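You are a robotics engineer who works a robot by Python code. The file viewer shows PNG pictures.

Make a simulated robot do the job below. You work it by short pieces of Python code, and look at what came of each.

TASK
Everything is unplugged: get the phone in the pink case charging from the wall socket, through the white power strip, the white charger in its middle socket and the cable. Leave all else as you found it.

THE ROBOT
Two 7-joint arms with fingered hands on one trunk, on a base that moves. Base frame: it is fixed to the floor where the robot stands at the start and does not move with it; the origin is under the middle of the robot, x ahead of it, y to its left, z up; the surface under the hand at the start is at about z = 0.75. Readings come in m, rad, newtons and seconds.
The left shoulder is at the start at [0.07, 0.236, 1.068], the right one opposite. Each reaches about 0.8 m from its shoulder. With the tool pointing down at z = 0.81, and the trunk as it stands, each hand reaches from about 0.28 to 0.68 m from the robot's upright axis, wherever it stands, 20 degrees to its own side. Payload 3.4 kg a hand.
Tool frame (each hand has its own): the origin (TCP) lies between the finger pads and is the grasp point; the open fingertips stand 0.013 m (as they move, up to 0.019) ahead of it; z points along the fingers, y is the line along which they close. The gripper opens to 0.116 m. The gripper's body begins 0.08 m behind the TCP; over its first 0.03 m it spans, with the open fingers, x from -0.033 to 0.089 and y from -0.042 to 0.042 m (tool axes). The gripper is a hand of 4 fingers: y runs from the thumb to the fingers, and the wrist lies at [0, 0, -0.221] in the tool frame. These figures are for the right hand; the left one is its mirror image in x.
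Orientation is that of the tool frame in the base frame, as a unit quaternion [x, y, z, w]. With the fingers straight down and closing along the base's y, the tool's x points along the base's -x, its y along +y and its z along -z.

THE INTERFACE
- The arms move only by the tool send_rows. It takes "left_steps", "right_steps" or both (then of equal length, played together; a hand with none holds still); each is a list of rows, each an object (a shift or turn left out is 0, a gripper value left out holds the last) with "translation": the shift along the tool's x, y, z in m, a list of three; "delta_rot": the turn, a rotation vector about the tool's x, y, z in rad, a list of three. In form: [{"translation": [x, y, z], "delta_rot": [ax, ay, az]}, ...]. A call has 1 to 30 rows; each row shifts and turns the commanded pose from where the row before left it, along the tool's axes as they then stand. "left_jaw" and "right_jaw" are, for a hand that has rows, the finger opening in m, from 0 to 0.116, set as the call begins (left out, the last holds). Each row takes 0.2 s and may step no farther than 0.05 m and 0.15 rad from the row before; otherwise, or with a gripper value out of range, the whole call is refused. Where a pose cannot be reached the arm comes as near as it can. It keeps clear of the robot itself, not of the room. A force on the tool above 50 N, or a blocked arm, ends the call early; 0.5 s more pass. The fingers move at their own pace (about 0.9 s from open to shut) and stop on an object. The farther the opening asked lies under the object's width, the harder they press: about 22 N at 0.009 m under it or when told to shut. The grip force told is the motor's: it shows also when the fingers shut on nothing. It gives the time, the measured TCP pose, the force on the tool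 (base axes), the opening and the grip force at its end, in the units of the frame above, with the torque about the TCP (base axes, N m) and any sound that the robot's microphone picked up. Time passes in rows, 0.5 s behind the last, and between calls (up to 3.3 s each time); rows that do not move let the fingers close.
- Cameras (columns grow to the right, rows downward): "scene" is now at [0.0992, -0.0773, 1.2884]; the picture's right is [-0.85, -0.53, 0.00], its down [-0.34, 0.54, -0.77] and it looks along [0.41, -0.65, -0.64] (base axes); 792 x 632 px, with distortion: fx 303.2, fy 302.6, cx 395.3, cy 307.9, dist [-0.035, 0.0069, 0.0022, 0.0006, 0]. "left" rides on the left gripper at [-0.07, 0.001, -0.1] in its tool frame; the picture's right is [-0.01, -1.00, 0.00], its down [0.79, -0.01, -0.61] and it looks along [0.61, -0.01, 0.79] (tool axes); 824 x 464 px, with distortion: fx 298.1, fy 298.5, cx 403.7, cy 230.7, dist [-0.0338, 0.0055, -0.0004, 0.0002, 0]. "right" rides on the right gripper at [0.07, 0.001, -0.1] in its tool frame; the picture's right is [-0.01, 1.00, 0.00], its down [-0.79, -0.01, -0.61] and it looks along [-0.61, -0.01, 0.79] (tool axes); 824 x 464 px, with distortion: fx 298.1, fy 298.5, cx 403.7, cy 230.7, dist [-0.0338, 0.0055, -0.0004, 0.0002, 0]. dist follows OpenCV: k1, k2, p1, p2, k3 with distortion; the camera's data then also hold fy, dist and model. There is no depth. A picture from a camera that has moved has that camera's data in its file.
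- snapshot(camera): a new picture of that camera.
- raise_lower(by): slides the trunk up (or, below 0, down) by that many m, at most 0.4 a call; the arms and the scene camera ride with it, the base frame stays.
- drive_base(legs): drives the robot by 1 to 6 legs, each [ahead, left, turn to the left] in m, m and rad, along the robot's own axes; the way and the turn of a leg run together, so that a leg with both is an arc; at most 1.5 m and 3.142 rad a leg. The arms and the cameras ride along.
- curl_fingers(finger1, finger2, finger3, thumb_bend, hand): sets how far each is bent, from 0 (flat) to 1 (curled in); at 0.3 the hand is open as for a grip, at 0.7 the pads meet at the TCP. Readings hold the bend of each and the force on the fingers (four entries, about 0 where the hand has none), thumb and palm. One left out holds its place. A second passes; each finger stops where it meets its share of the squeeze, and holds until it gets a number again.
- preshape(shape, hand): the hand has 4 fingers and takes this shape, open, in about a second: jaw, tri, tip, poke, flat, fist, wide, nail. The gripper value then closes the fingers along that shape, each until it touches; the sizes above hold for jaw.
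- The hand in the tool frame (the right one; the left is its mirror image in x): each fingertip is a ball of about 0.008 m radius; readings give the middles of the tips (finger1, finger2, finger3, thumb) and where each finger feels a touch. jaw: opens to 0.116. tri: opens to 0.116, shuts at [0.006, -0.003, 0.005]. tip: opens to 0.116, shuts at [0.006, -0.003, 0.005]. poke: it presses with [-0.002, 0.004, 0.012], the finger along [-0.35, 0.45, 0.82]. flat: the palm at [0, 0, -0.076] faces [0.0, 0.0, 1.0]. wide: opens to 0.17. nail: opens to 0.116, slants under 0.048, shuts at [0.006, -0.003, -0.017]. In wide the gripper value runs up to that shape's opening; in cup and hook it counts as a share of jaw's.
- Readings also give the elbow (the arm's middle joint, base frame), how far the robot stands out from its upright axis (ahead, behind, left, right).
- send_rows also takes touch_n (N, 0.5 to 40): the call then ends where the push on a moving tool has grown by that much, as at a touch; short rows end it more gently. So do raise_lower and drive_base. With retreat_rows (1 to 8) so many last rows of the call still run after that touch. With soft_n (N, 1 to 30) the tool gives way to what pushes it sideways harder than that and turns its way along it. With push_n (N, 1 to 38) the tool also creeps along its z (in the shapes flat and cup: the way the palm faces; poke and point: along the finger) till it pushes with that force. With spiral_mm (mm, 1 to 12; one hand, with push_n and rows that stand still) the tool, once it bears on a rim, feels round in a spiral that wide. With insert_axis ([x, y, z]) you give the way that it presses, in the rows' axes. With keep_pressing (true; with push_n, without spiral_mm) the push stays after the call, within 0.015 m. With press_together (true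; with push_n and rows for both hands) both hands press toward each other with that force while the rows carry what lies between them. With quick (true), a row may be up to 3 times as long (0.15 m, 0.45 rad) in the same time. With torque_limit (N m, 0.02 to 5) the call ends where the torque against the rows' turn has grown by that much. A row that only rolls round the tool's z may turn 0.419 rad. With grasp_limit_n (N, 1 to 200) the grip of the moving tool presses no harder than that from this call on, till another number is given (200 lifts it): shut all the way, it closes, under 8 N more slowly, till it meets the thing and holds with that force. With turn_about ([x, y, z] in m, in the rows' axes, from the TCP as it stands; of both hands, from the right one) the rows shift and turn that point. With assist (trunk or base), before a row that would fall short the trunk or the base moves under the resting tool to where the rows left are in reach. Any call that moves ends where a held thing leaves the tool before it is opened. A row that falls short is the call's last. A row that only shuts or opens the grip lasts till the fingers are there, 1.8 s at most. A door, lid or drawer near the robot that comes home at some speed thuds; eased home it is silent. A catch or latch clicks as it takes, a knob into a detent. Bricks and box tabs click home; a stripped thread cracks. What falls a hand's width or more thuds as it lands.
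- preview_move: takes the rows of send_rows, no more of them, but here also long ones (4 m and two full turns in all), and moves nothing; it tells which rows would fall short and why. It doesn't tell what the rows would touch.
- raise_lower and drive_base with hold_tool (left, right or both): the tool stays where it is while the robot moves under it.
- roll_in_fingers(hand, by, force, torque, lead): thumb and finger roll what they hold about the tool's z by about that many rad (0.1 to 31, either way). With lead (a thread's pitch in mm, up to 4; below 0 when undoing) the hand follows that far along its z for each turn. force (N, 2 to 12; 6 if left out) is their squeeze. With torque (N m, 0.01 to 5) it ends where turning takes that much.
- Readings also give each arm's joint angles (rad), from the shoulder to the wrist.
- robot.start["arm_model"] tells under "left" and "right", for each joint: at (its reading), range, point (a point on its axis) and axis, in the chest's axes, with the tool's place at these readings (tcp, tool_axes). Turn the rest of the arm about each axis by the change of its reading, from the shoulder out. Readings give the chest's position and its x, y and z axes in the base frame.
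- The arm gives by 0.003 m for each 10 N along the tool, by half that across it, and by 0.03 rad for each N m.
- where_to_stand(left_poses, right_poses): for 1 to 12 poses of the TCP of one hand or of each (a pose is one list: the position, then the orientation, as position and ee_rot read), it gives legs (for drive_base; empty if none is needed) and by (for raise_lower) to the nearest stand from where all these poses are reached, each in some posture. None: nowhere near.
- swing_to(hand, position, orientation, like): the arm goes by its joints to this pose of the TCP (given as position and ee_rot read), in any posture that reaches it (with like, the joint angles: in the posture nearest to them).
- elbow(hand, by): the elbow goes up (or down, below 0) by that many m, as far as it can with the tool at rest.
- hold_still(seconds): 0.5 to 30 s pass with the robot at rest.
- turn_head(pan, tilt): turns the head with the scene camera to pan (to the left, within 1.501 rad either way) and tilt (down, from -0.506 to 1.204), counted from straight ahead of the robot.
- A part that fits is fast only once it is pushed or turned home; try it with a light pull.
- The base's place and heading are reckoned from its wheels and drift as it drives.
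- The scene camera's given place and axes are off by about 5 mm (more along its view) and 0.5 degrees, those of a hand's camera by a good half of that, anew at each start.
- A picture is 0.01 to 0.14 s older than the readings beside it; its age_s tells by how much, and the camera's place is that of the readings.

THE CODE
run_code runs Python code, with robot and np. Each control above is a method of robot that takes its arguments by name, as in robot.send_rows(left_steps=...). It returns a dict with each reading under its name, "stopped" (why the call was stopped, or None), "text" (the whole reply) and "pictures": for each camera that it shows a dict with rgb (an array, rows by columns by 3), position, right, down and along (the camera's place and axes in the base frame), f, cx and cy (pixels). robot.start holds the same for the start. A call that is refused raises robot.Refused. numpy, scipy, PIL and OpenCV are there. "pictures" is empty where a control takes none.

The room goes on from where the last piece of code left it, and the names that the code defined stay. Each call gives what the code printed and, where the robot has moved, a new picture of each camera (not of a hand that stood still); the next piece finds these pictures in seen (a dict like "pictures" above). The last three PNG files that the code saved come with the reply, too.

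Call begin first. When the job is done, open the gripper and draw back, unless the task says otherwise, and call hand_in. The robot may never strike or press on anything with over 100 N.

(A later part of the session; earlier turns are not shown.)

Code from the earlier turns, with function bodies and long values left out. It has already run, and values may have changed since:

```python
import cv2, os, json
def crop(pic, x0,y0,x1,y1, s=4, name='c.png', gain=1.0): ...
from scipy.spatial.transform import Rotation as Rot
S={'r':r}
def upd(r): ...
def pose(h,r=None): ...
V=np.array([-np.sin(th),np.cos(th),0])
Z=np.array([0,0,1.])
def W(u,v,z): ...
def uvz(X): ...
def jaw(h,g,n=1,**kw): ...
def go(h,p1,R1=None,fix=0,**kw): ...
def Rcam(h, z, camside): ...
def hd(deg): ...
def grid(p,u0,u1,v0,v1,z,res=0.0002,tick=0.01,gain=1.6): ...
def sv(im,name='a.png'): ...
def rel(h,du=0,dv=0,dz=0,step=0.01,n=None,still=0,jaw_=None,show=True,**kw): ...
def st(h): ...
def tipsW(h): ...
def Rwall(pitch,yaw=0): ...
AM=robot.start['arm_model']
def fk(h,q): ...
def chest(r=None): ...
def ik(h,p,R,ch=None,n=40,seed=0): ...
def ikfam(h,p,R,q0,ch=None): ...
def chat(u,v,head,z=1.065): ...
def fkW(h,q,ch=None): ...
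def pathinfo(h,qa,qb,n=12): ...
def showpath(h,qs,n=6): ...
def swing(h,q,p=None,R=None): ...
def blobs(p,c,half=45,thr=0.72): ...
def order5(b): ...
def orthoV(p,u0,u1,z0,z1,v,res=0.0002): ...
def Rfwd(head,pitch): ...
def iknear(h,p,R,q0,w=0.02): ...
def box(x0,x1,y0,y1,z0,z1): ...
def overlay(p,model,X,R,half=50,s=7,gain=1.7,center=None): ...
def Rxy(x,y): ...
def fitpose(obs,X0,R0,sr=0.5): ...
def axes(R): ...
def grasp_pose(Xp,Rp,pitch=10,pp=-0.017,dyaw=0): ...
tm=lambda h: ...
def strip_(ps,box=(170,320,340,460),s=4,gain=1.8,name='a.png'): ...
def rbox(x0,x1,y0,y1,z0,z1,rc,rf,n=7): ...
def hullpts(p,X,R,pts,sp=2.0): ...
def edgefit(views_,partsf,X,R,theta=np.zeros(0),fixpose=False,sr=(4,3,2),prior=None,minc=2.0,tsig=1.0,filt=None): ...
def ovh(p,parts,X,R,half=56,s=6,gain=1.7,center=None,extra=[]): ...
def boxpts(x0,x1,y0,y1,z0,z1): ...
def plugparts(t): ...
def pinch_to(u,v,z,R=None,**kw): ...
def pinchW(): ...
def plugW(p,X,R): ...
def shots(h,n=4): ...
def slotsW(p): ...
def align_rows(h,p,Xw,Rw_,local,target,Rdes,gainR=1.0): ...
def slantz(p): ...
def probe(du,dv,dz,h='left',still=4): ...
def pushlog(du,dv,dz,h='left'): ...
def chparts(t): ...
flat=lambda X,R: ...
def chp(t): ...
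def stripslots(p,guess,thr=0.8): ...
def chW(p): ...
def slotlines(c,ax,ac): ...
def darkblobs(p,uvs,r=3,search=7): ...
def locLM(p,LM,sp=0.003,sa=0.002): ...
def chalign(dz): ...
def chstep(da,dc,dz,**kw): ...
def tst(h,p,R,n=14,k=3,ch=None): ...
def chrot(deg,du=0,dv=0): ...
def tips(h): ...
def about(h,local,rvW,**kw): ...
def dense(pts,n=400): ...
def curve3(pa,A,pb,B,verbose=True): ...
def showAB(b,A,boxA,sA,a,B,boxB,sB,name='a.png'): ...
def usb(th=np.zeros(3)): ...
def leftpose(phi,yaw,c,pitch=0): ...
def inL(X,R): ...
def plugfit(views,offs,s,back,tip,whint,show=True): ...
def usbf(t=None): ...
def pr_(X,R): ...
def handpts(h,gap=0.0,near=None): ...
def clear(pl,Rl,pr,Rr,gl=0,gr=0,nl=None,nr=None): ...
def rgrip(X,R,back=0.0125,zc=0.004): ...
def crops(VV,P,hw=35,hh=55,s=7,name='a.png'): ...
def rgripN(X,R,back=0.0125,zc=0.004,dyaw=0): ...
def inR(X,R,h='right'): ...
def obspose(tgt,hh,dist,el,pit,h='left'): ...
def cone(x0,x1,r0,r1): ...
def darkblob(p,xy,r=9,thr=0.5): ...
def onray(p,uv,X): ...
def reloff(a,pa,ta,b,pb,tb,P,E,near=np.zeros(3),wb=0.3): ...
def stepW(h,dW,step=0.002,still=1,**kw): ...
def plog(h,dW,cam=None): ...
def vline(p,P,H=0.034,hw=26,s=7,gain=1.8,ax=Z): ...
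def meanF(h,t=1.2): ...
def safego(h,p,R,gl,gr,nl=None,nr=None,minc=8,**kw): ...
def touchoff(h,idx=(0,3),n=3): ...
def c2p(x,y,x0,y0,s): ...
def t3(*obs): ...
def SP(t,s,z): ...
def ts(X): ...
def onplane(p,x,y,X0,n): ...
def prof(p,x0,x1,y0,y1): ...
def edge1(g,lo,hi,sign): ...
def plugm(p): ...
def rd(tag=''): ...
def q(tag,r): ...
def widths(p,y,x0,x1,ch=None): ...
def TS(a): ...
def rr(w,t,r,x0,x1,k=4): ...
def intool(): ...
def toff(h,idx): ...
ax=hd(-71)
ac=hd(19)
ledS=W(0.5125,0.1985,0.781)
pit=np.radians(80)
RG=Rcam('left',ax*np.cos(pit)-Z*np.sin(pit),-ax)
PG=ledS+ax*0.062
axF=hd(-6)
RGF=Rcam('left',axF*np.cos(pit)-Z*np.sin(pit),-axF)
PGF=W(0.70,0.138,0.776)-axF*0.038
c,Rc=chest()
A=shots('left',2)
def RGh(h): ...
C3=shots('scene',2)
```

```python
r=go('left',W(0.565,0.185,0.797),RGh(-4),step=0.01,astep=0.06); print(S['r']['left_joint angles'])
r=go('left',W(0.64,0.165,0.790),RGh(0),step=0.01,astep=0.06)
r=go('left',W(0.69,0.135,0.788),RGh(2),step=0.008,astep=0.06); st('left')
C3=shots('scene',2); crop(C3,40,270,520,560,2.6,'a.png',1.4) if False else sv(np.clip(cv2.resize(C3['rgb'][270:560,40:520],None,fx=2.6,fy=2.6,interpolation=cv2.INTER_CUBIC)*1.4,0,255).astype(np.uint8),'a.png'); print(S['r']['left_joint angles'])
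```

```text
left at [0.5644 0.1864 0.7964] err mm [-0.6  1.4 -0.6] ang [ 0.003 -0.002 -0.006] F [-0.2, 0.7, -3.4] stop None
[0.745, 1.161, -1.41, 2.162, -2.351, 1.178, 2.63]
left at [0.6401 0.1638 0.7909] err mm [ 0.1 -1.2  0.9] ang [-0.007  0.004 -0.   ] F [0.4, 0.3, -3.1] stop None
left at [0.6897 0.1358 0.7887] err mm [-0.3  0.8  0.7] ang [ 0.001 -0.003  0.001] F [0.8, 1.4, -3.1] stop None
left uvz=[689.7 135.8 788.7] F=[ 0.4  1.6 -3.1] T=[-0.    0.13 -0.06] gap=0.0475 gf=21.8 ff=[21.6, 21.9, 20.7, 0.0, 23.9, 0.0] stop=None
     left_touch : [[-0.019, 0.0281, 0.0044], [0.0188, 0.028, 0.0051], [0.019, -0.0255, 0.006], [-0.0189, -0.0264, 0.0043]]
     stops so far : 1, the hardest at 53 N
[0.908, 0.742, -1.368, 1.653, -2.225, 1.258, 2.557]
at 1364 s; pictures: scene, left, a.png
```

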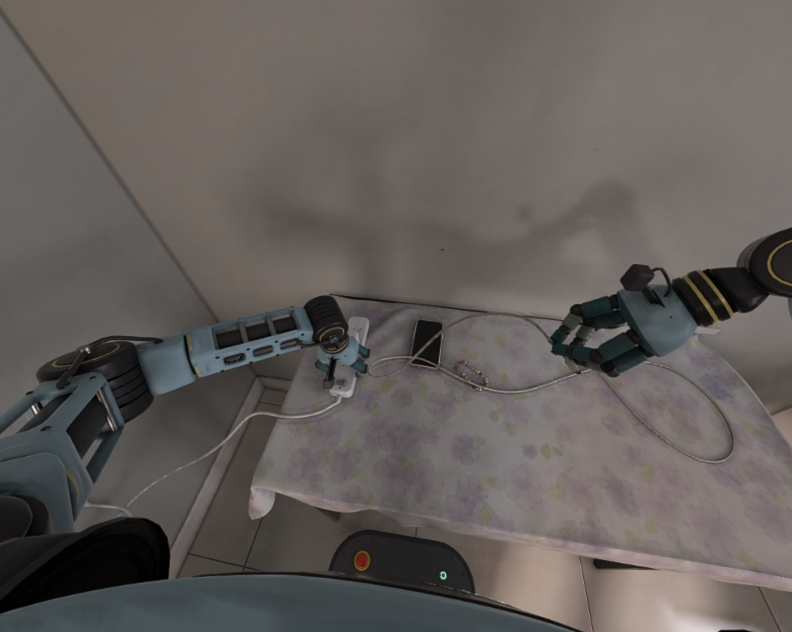

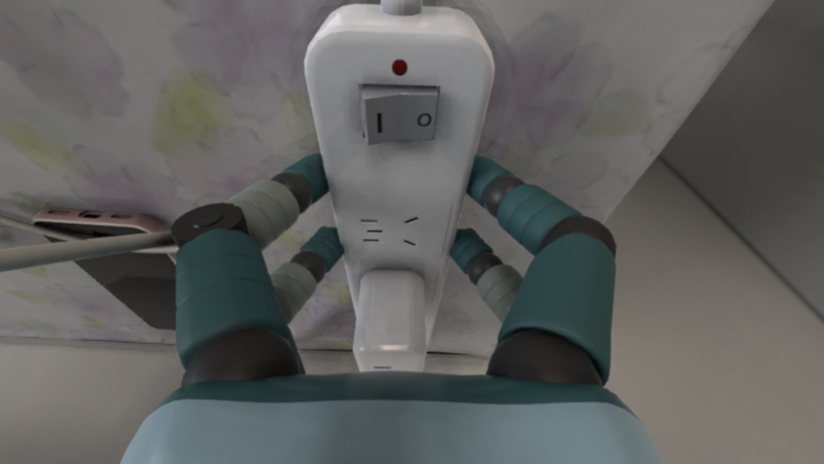

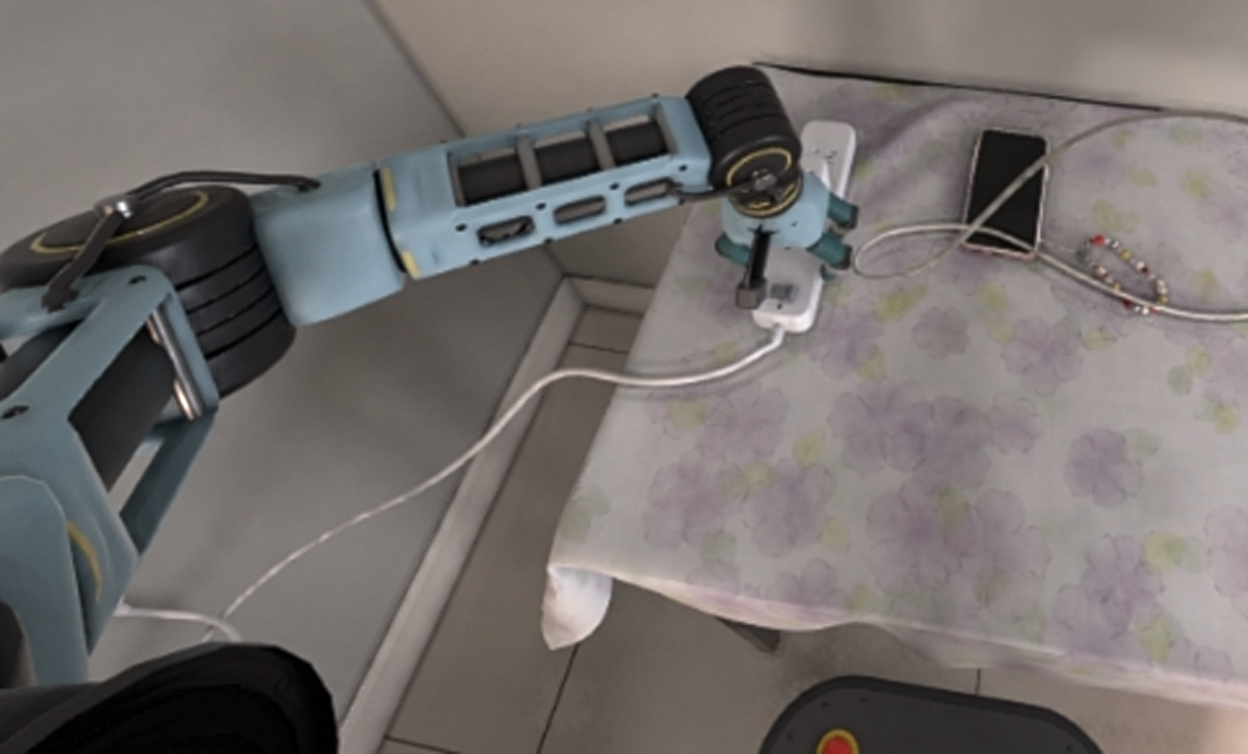

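```python
r=go('left',W(0.655,0.147,0.785),RGh(-5),step=0.008,astep=0.05); st('left')
r=upd(robot.hold_still(seconds=1)); st('left')
for i in range(10):
    F=plog('left',-0.0015*Z); print(np.round(uvz(S['r']['left_torque']),2))
    if F[2]>-0.8: break
```

```text
left at [0.6566 0.1467 0.785 ] err mm [ 1.6 -0.3  0. ] ang [ 0.003 -0.    -0.003] F [-0.4, 0.5, -1.1] stop None
left uvz=[656.6 146.7 785. ] F=[-0.5  0.4 -1.1] T=[0.02 0.13 0.  ] gap=0.0475 gf=22.1 ff=[22.1, 21.9, 20.7, 0.1, 23.8, 0.0] stop=None
     left_touch : [[-0.0192, 0.028, 0.0053], [0.0195, 0.0279, 0.0055], [0.018, -0.0257, 0.005], [-0.0191, -0.0257, 0.004]]
     stops so far : 1, the hardest at 53 N
left uvz=[656.7 146.6 785. ] F=[-0.1  0.8 -3. ] T=[ 0.02  0.08 -0.03] gap=0.0475 gf=21.8 ff=[22.1, 21.9, 20.7, 0.1, 23.8, 0.0] stop=None
     left_touch : [[-0.0199, 0.0277, 0.0056], [0.0186, 0.0273, 0.0046], [0.0189, -0.0259, 0.0048], [-0.0188, -0.0256, 0.0038]]
     stops so far : 1, the hardest at 53 N
[ 0.   0.  -1.5] F [ 0.1  0.4 -2.8] p [656.  146.8 782.6] [22.1, 22.0, 20.6, 0.0, 23.9, 0.1] None 
[ 0.    0.1  -0.05]
[ 0.   0.  -1.5] F [-0.5  0.9 -3.1] p [656.2 146.5 780.8] [22.2, 22.0, 20.7, 0.0, 23.8, 0.0] None 
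[-0.02  0.1  -0.07]
[ 0.   0.  -1.5] F [ 0.1  0.5 -2.4] p [655.9 147.2 780.2] [22.1, 22.3, 21.1, 0.1, 23.7, 0.0] None 
[-0.03  0.01 -0.06]
[ 0.   0.  -1.5] F [-0.3  0.7 -2.2] p [657.2 146.6 778.1] [22.2, 22.2, 21.7, 0.0, 23.5, 0.0] None 
[-0.04 -0.04  0.01]
[ 0.   0.  -1.5] F [ 0.3 -0.1 -1.4] p [656.2 147.1 777.7] [22.1, 22.6, 21.9, 0.1, 23.2, 0.0] None 
[-0.02 -0.11 -0.04]
[ 0.   0.  -1.5] F [-0.   1.1 -0.9] p [655.7 146.6 777.3] [22.0, 22.5, 22.0, 0.0, 23.4, 0.0] None 
[-0.02 -0.14  0.  ]
[ 0.   0.  -1.5] F [-0.7  1.3  3.9] p [656.  146.5 777. ] [21.8, 23.0, 22.2, 0.0, 24.0, 0.0] None 
[-0.04 -0.12  0.  ]
at 1374 s; pictures: scene, left
```

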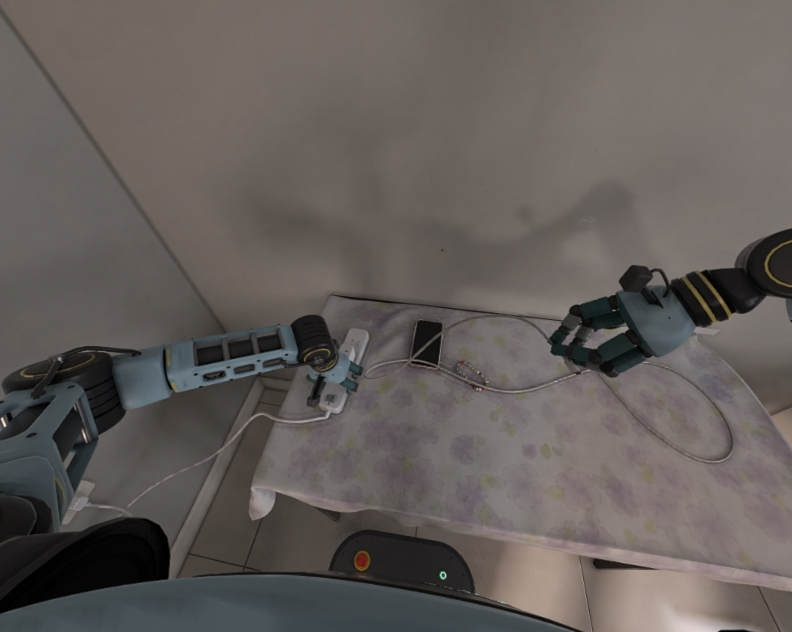

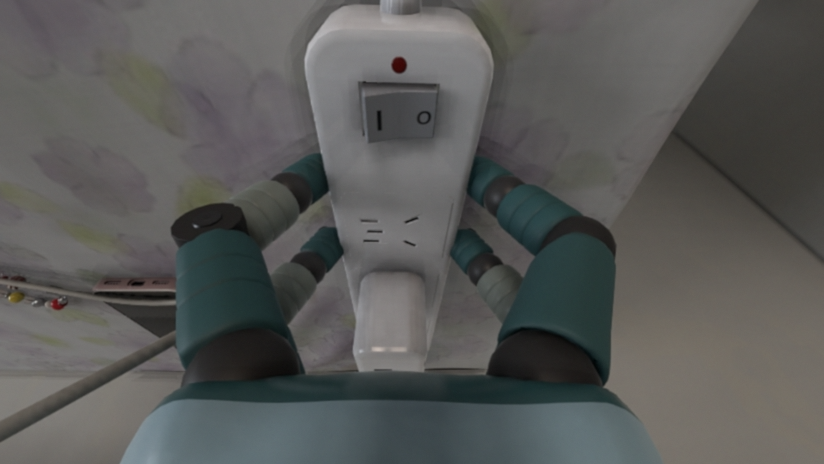

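```python
r=stepW('left',0.001*Z,step=0.001)
r=jaw('left',0.08,5); A0=shots('left',2)
r=upd(robot.hold_still(seconds=3)); A1=shots('left',2)
r=stepW('left',0.06*Z-hd(-5)*0.015,step=0.012)
A2=shots('left',3)
sv(np.clip(np.hstack([p['rgb'][:,250:550] for p in (A0,A1,A2)])*1.5,0,255).astype(np.uint8),'a.png')
sv(grid(A2,0.56,0.85,0.05,0.25,0.7806,res=0.0004,tick=0.02,gain=1.4),'b.png')
```

```text
at 1383 s; pictures: scene, left, a.png, b.png
```

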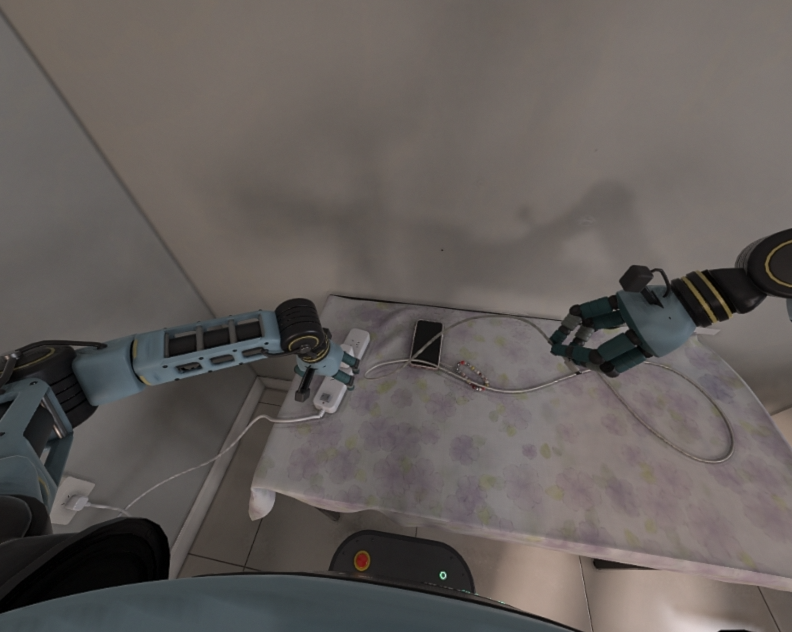

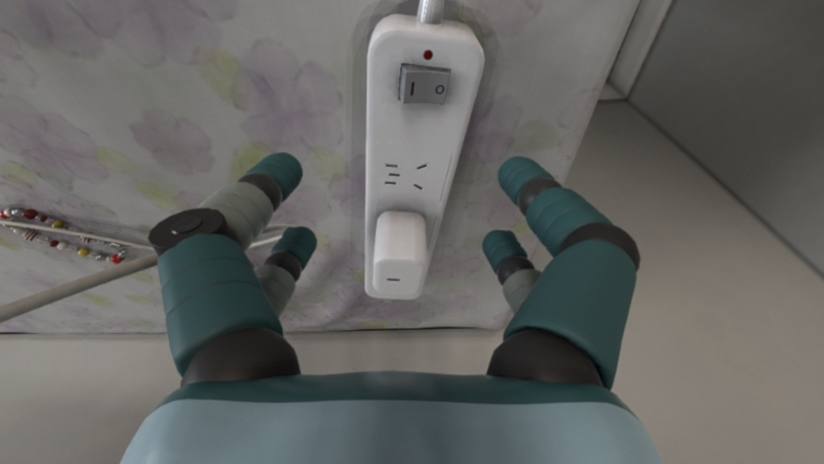

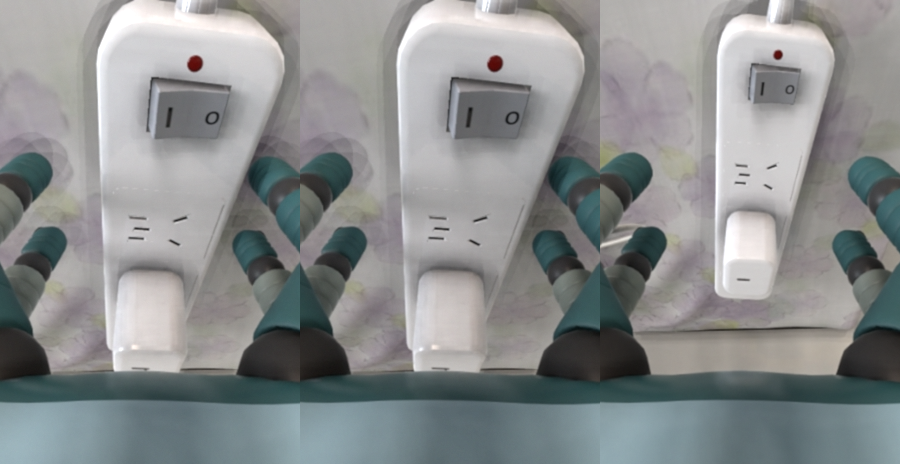

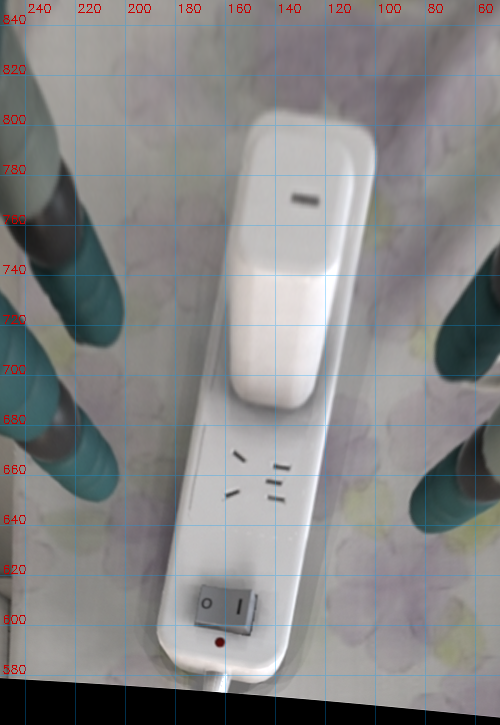

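```python
r=go('left',W(0.64,0.20,1.0),RGh(-30))
r=go('left',W(0.68,0.22,1.08),Rcam('left',-Z,hd(100)),jaw=0.04); print(S['r']['left_joint angles'])
pr,Rr=pose('right'); R2=Rot.from_rotvec([0,0,np.radians(15)])*Rr
r=go('right',W(0.62,-0.11,0.99),R2,step=0.015); print(S['r']['right_joint angles'])
A=shots('left',3); B=shots('right',3); C1=shots('scene',3)
sv(np.clip(cv2.resize(A['rgb'],None,fx=1.5,fy=1.5,interpolation=cv2.INTER_CUBIC)*1.5,0,255).astype(np.uint8),'a.png')
crop(C1,320,280,560,420,5,'b.png',1.4)
```

```text
left at [0.642  0.198  1.0014] err mm [ 2.  -2.   1.4] ang [-0.006 -0.007 -0.005] F [0.6, 0.1, -0.1] stop None
left at [0.6806 0.22   1.0806] err mm [ 0.6 -0.   0.6] ang [-0.    -0.006  0.   ] F [-0.1, 0.5, 0.3] stop None
[1.424, 0.97, -1.145, 1.756, -1.604, 1.887, 0.934]
right at [ 0.6171 -0.1084  0.992 ] err mm [-2.9  1.6  2. ] ang [ 0.001 -0.001  0.002] F [-1.2, 0.0, -0.3] stop None
[0.77, 0.691, -0.775, 1.85, 1.649, -1.513, 0.581]
at 1391 s; pictures: scene, right, left, a.png, b.png
```

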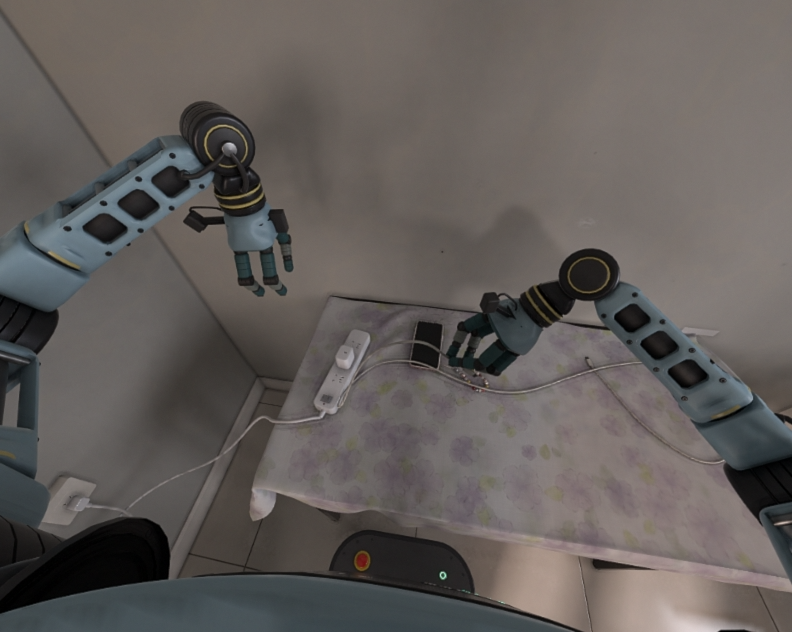

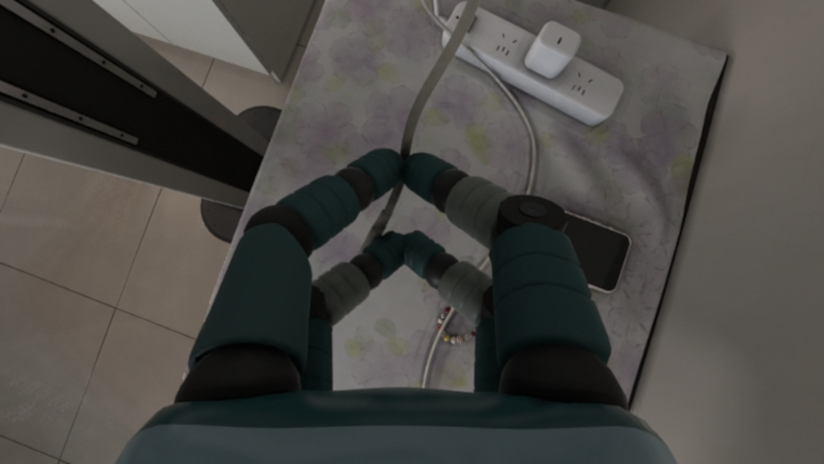

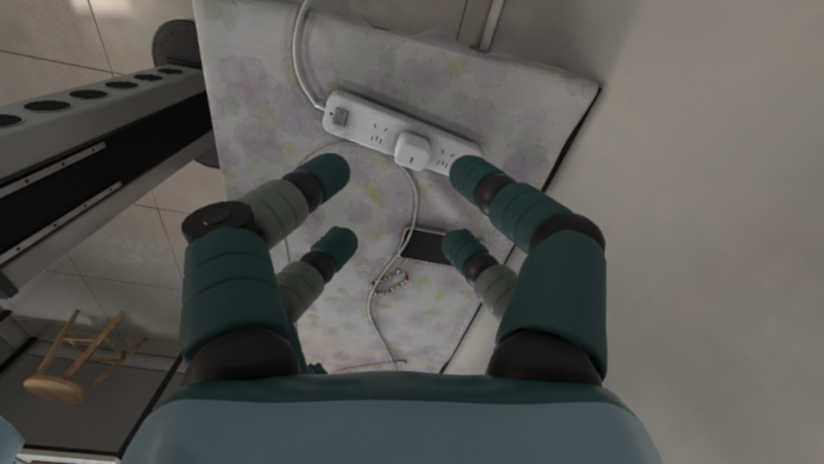

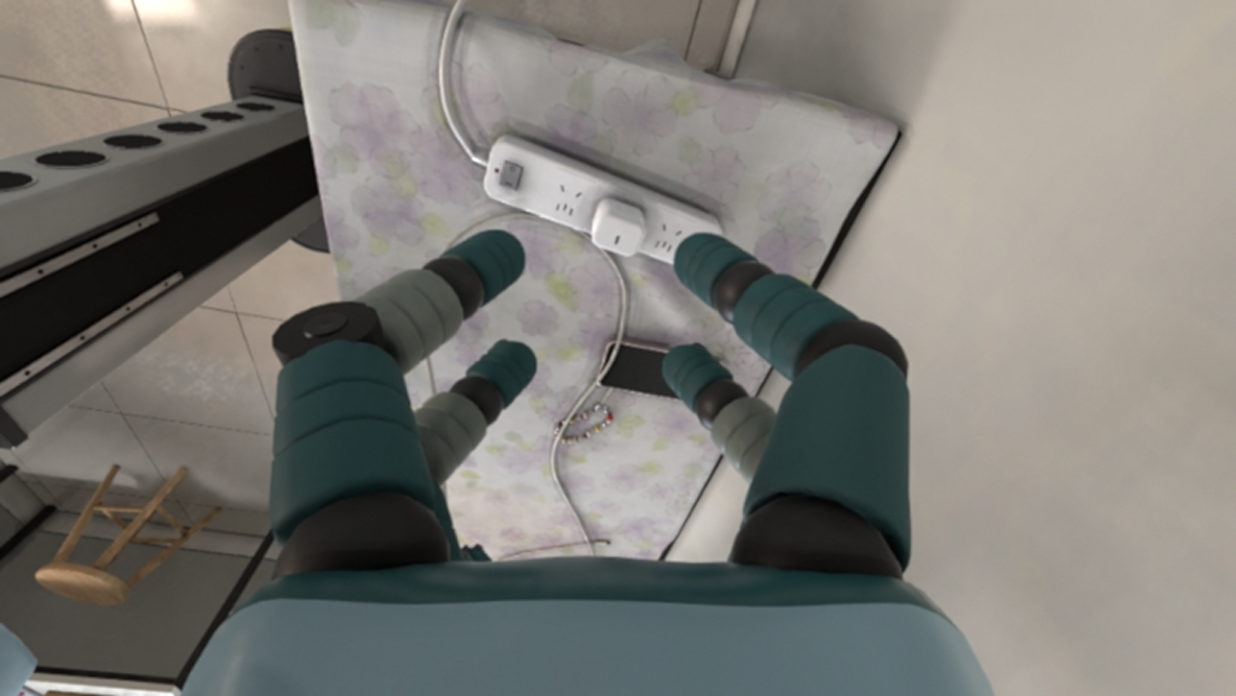

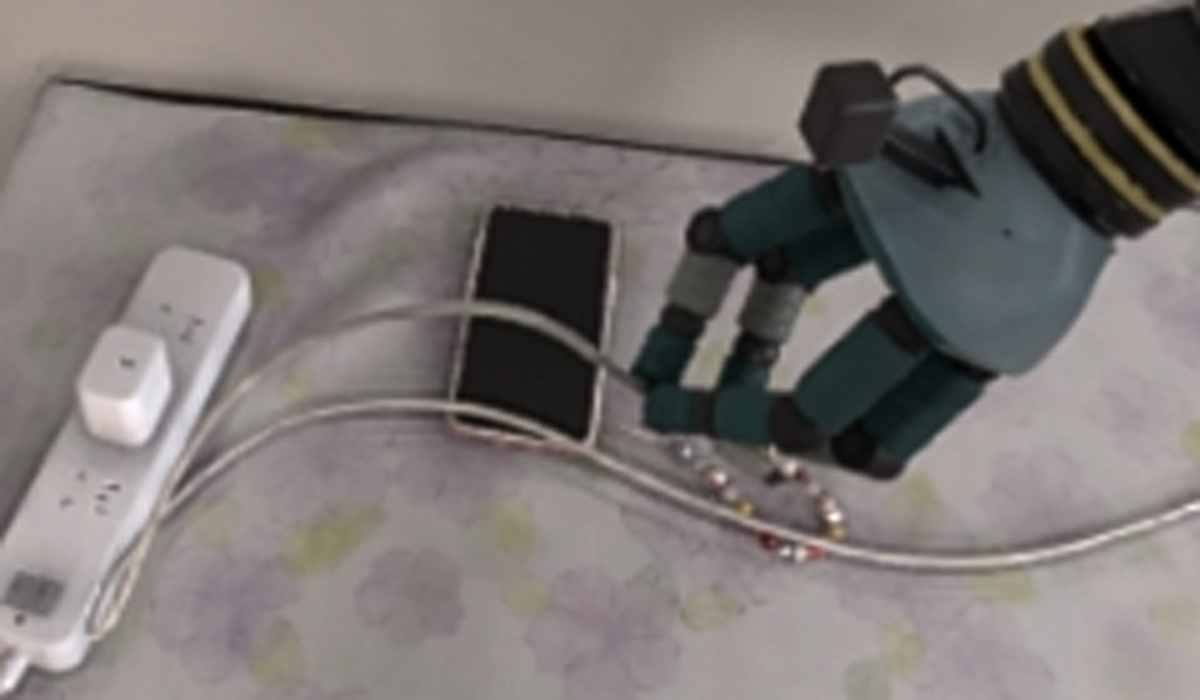

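```python
Bp=[(406,150),(410,128),(419,103),(433,78),(448,52),(461,28),(472,3)]
Cp=[c2p(x,y,320,280,5) for x,y in [(640,385),(595,355),(545,325),(490,310),(440,308),(380,315),(310,338),(255,375),(205,435),(165,505),(135,570),(105,635)]]
o=curve3(B,Bp,C1,Cp,verbose=False)
pts=[c_[0] for c_ in o if c_]
pr,Rr=pose('right'); cN=pr+Rr.apply([0.019,0,0.005]); print('pinch',np.round(uvz(cN)*1000))
for X in pts: print(np.round(uvz(X)*1000,1),round(np.linalg.norm(X-cN)*1000))
```

```text
pinch [ 611.  -92. 1001.]
[ 610.6  -78.1 1009.2] 16
[ 611.4  -70.5 1014.6] 25
[ 613.6  -62.7 1018.8] 34
[ 616.   -54.4 1022.4] 43
[ 617.8  -46.4 1024.6] 52
[ 618.6  -38.4 1026.4] 60
at 1391 s; pictures: none, as the robot has not moved
```

```python
r=stepW('right',W(0.01,-0.02,-0.045),step=0.012)
off=W(0.01,-0.02,-0.045)
PH=W(0.618,-0.004,1.033)+off; RH=Rcam('left',-Z+0.0*V,V)
print(clear(PH,RH,*pose('right'),0.03,0)); tst('left',PH+0.04*Z,RH,n=8,k=2)
r=go('left',W(0.65,0.10,1.04),RH,jaw=0.035)
r=safego('left',PH+0.035*Z+0.005*V,RH,0.035,0,fix=1); print(S['r']['left_joint angles'])
A=shots('left',3); B=shots('right',3); C1=shots('scene',3)
sv(np.clip(cv2.resize(A['rgb'][:,200:600],None,fx=2,fy=2,interpolation=cv2.INTER_CUBIC)*1.5,0,255).astype(np.uint8),'a.png')
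crop(C1,340,290,540,420,6,'b.png',1.4)
```

```text
(55, [19.0, -23.0, 5.0], [19.0, 18.0, -7.0])
    [(0.26, [2.3, 0.1, -2.3, 1.8, -0.8, 1.0, 1.1], [0.49, 0.2, 1.4]), (0.04, [1.2, 0.3, -1.1, 1.8, -1.9, 2.0, 1.3], [0.53, 0.24, 1.14])]
left at [0.6498 0.102  1.0395] err mm [-0.2  2.  -0.5] ang [ 0.004 -0.002  0.003] F [-0.2, 0.3, 0.4] stop None
clear (72, [19.0, -26.0, 5.0], [19.0, 38.0, -30.0])
left at [ 0.6289 -0.0202  1.023 ] err mm [ 0.9 -1.2  0. ] ang [-0.01  -0.    -0.007] F [1.2, -0.2, -0.2] stop None
[1.412, 0.394, -1.34, 1.773, -1.677, 1.765, 1.358]
at 1396 s; pictures: scene, right, left, a.png, b.png
```

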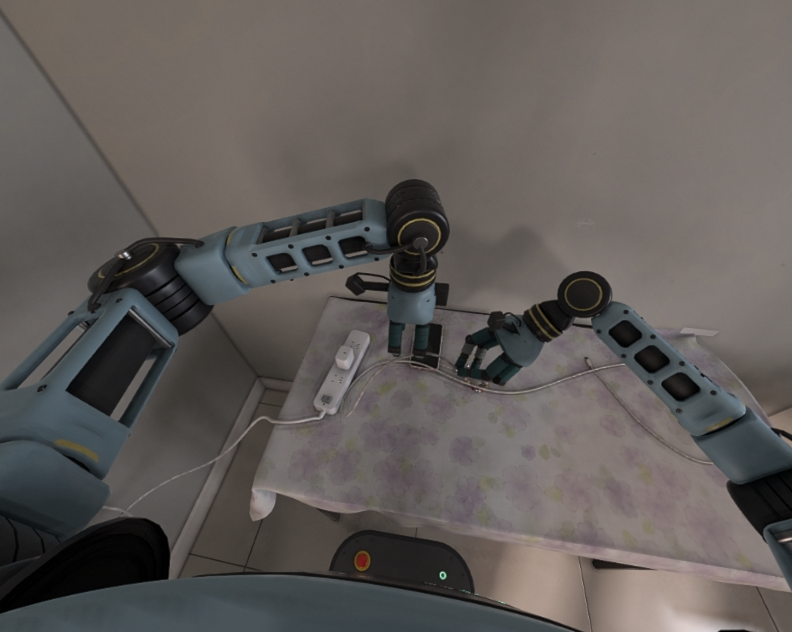

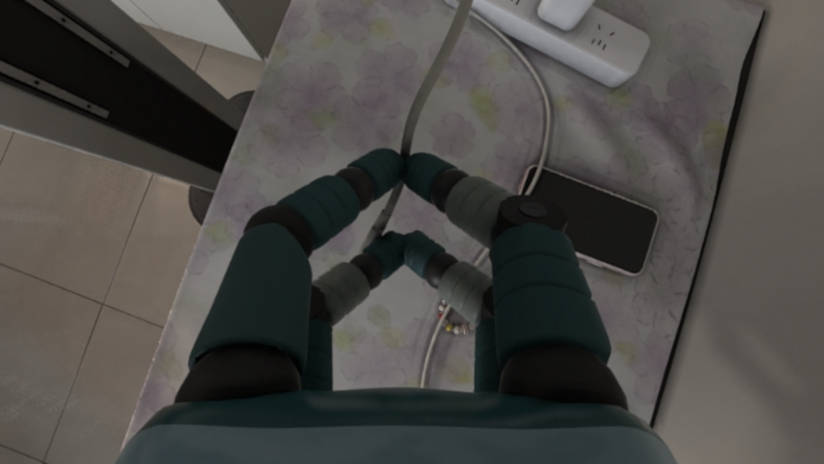

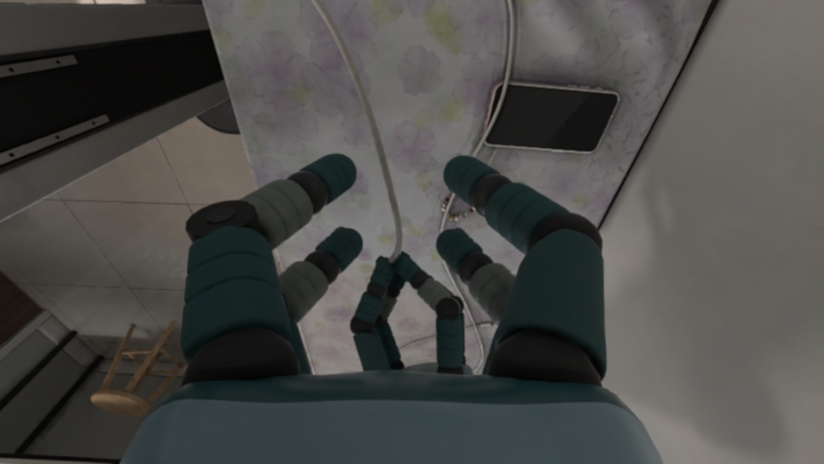

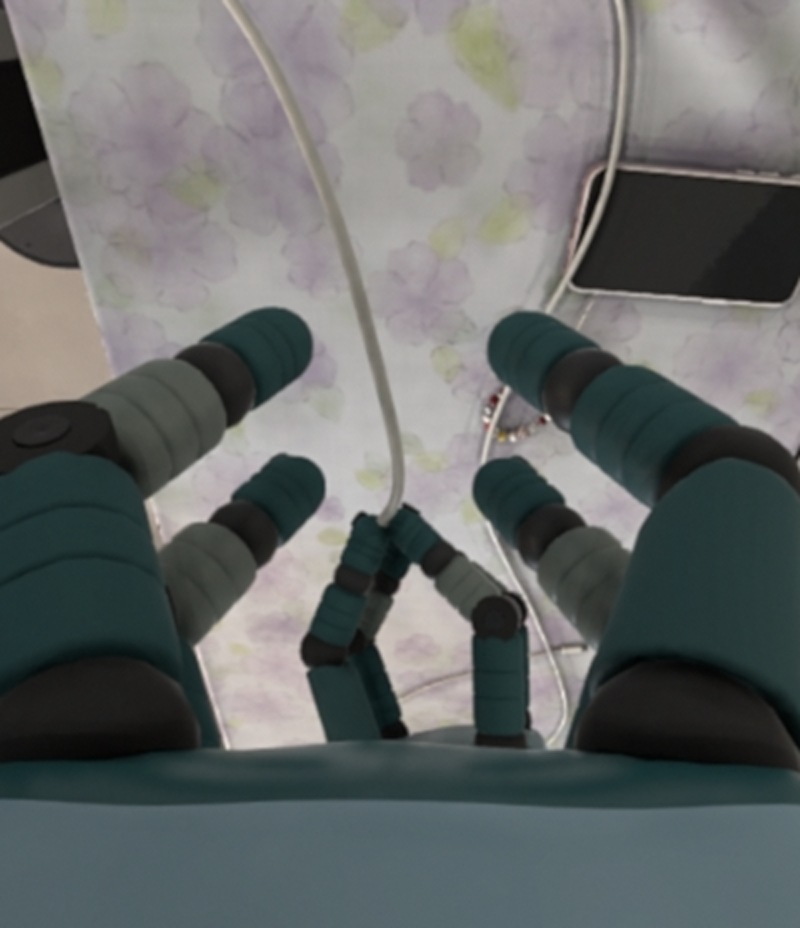

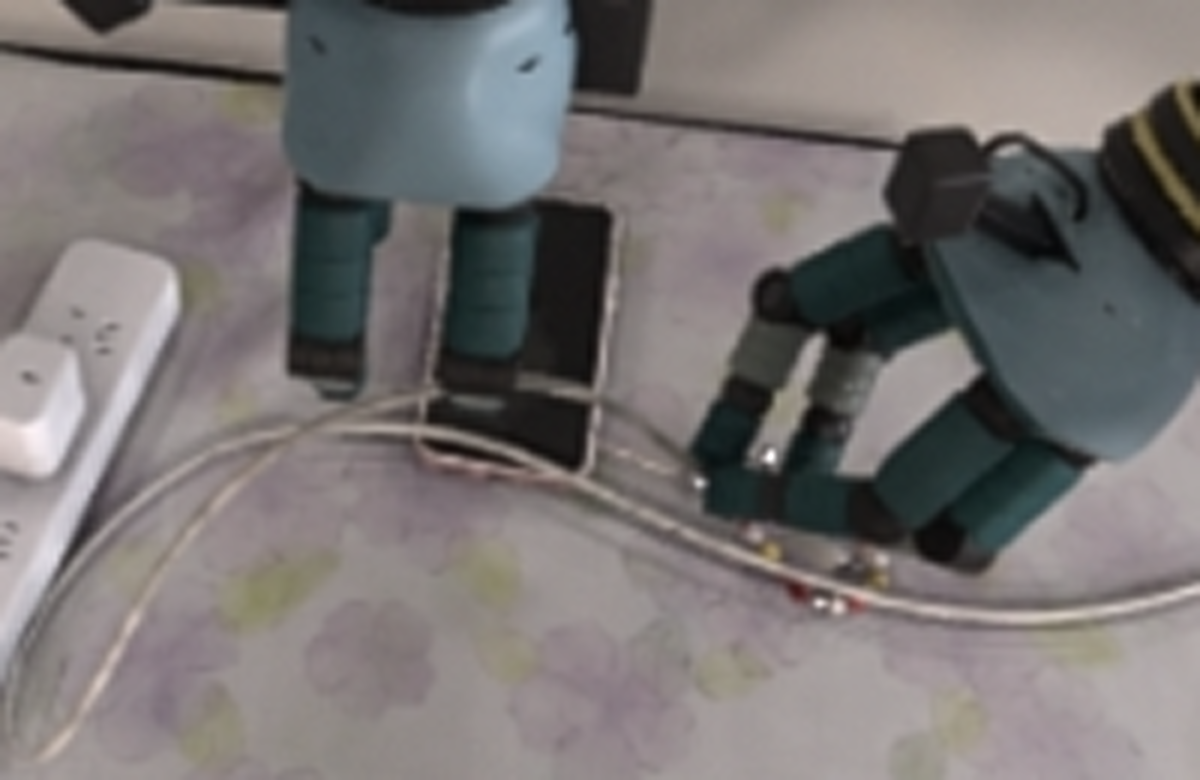

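```python
A_a=A
r=stepW('left',W(-0.04,0,0.0),step=0.01); A_b=shots('left',3)
r=stepW('left',W(0.055,0,0.0),step=0.01); A_c=shots('left',3)
sv(np.clip(np.hstack([cv2.resize(p['rgb'][0:330,250:550],None,fx=2.2,fy=2.2,interpolation=cv2.INTER_CUBIC) for p in (A_b,A_c)])*1.5,0,255).astype(np.uint8),'a.png')
```

```text
at 1399 s; pictures: scene, left, a.png
```

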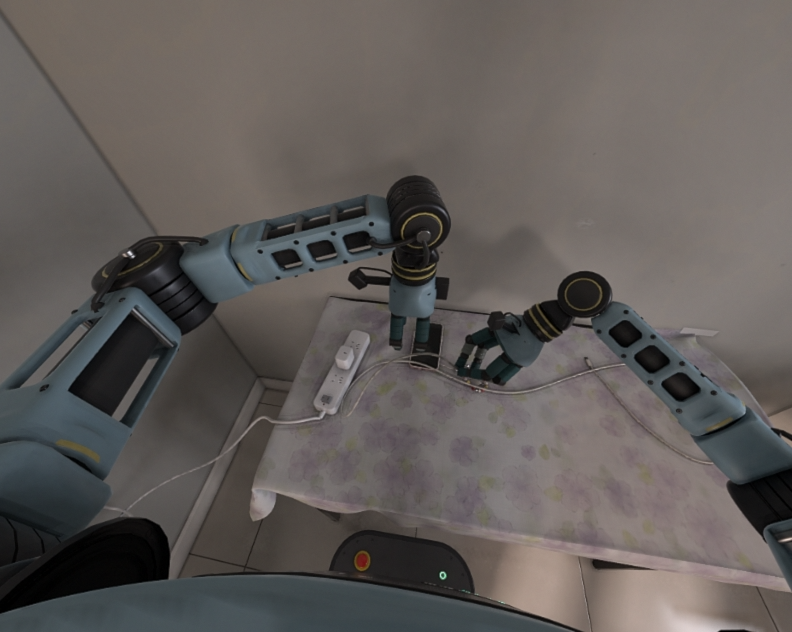

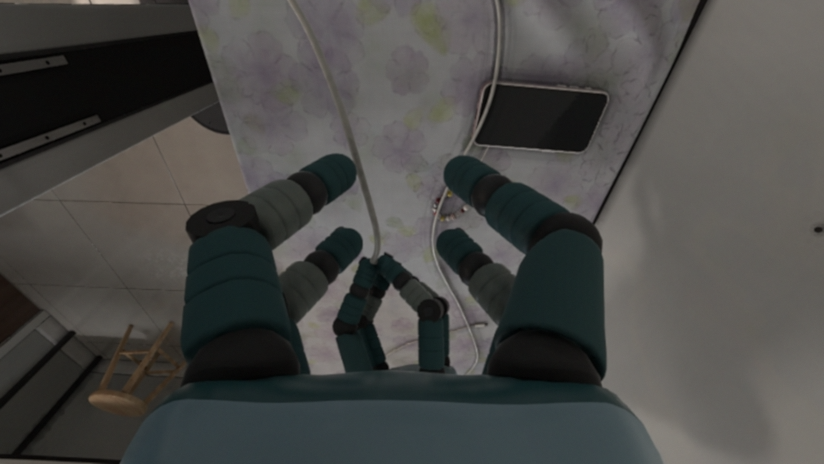

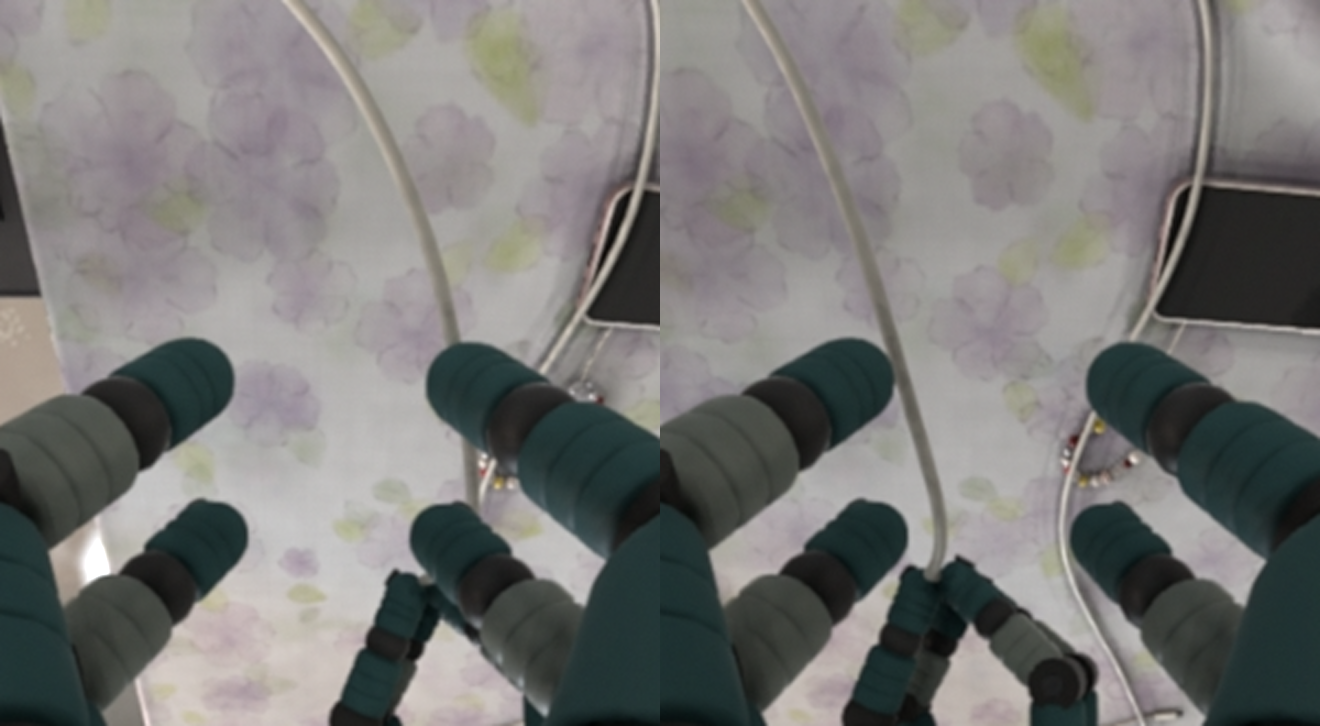

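```python
Pb=[c2p(x,y,250,0,2.2) for x,y in [(291,0),(330,48),(365,104),(395,163),(420,222),(440,280),(454,338),(470,450),(474,495)]]
Pc=[c2p(x-660,y,250,0,2.2) for x,y in [(752,0),(782,55),(812,118),(840,185),(865,255),(886,322),(905,392),(920,447),(935,500),(940,540)]]
o=curve3(A_c,Pc[1:-1],A_b,Pb,verbose=False)
CP=np.array([c_[0] for c_ in o if c_])
pr,Rr=pose('right'); cN=pr+Rr.apply([0.019,0,0.005]); print('pinch',np.round(uvz(cN)*1000))
for X in CP: print(np.round(uvz(X)*1000,1),round(np.linalg.norm(X-cN)*1000))
```

```text
pinch [ 623. -113.  955.]
[587.1  43.9 934.4] 163
[596.5  32.1 949.5] 148
[604.2  20.  961.5] 135
[610.6   7.3 972.4] 123
[615.5  -5.7 979.9] 111
[619.6 -20.8 985.4] 98
[622.8 -34.6 988. ] 85
at 1399 s; pictures: none, as the robot has not moved
```

```python
Pa_=W(0.624,-0.040,0.9865); Pb_=W(0.6143,-0.002,0.977); ch_=(Pb_-Pa_)/np.linalg.norm(Pb_-Pa_)
zt=-Z-ch_*(-Z@ch_); zt/=np.linalg.norm(zt); RH=Rcam('left',zt,ch_); PH=(Pa_+Pb_)/2-zt*0.005
r=safego('left',PH-zt*0.025,RH,0.03,0,jaw=0.025)
r=safego('left',PH,RH,0.025,0,fix=1,step=0.008)
A=shots('left',4); B=shots('right',3); C1=shots('scene',5)
crop(A,320,100,480,300,4,'a.png',1.6); crop(C1,370,325,470,385,12,'b.png',1.5); tips('left')
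```

```text
clear (72, [19.0, -23.0, 5.0], [19.0, 38.0, -30.0])
left at [ 0.6189 -0.0139  1.0111] err mm [1.5 0.3 0.2] ang [ 0.004 -0.008  0.003] F [0.2, 0.3, 0.0] stop None
clear (60, [19.0, 20.0, 5.0], [19.0, 8.0, 5.0])
left at [ 0.6175 -0.0172  0.9872] err mm [-1.3  2.6  0.6] ang [-0.001  0.001  0.   ] F [-0.2, 0.3, -0.3] stop None
left jaw [0.62, 0.62, 0.62, 0.62] [[-19.3, 19.4, 4.8], [19.1, 20.4, 5.4], [19.2, -19.7, 5.3], [-17.6, -20.6, 5.5]] gf 0.1 [0.0, 0.0, 0.1, 0.0, 0.0, 0.2]
at 1403 s; pictures: scene, left, a.png, b.png
```

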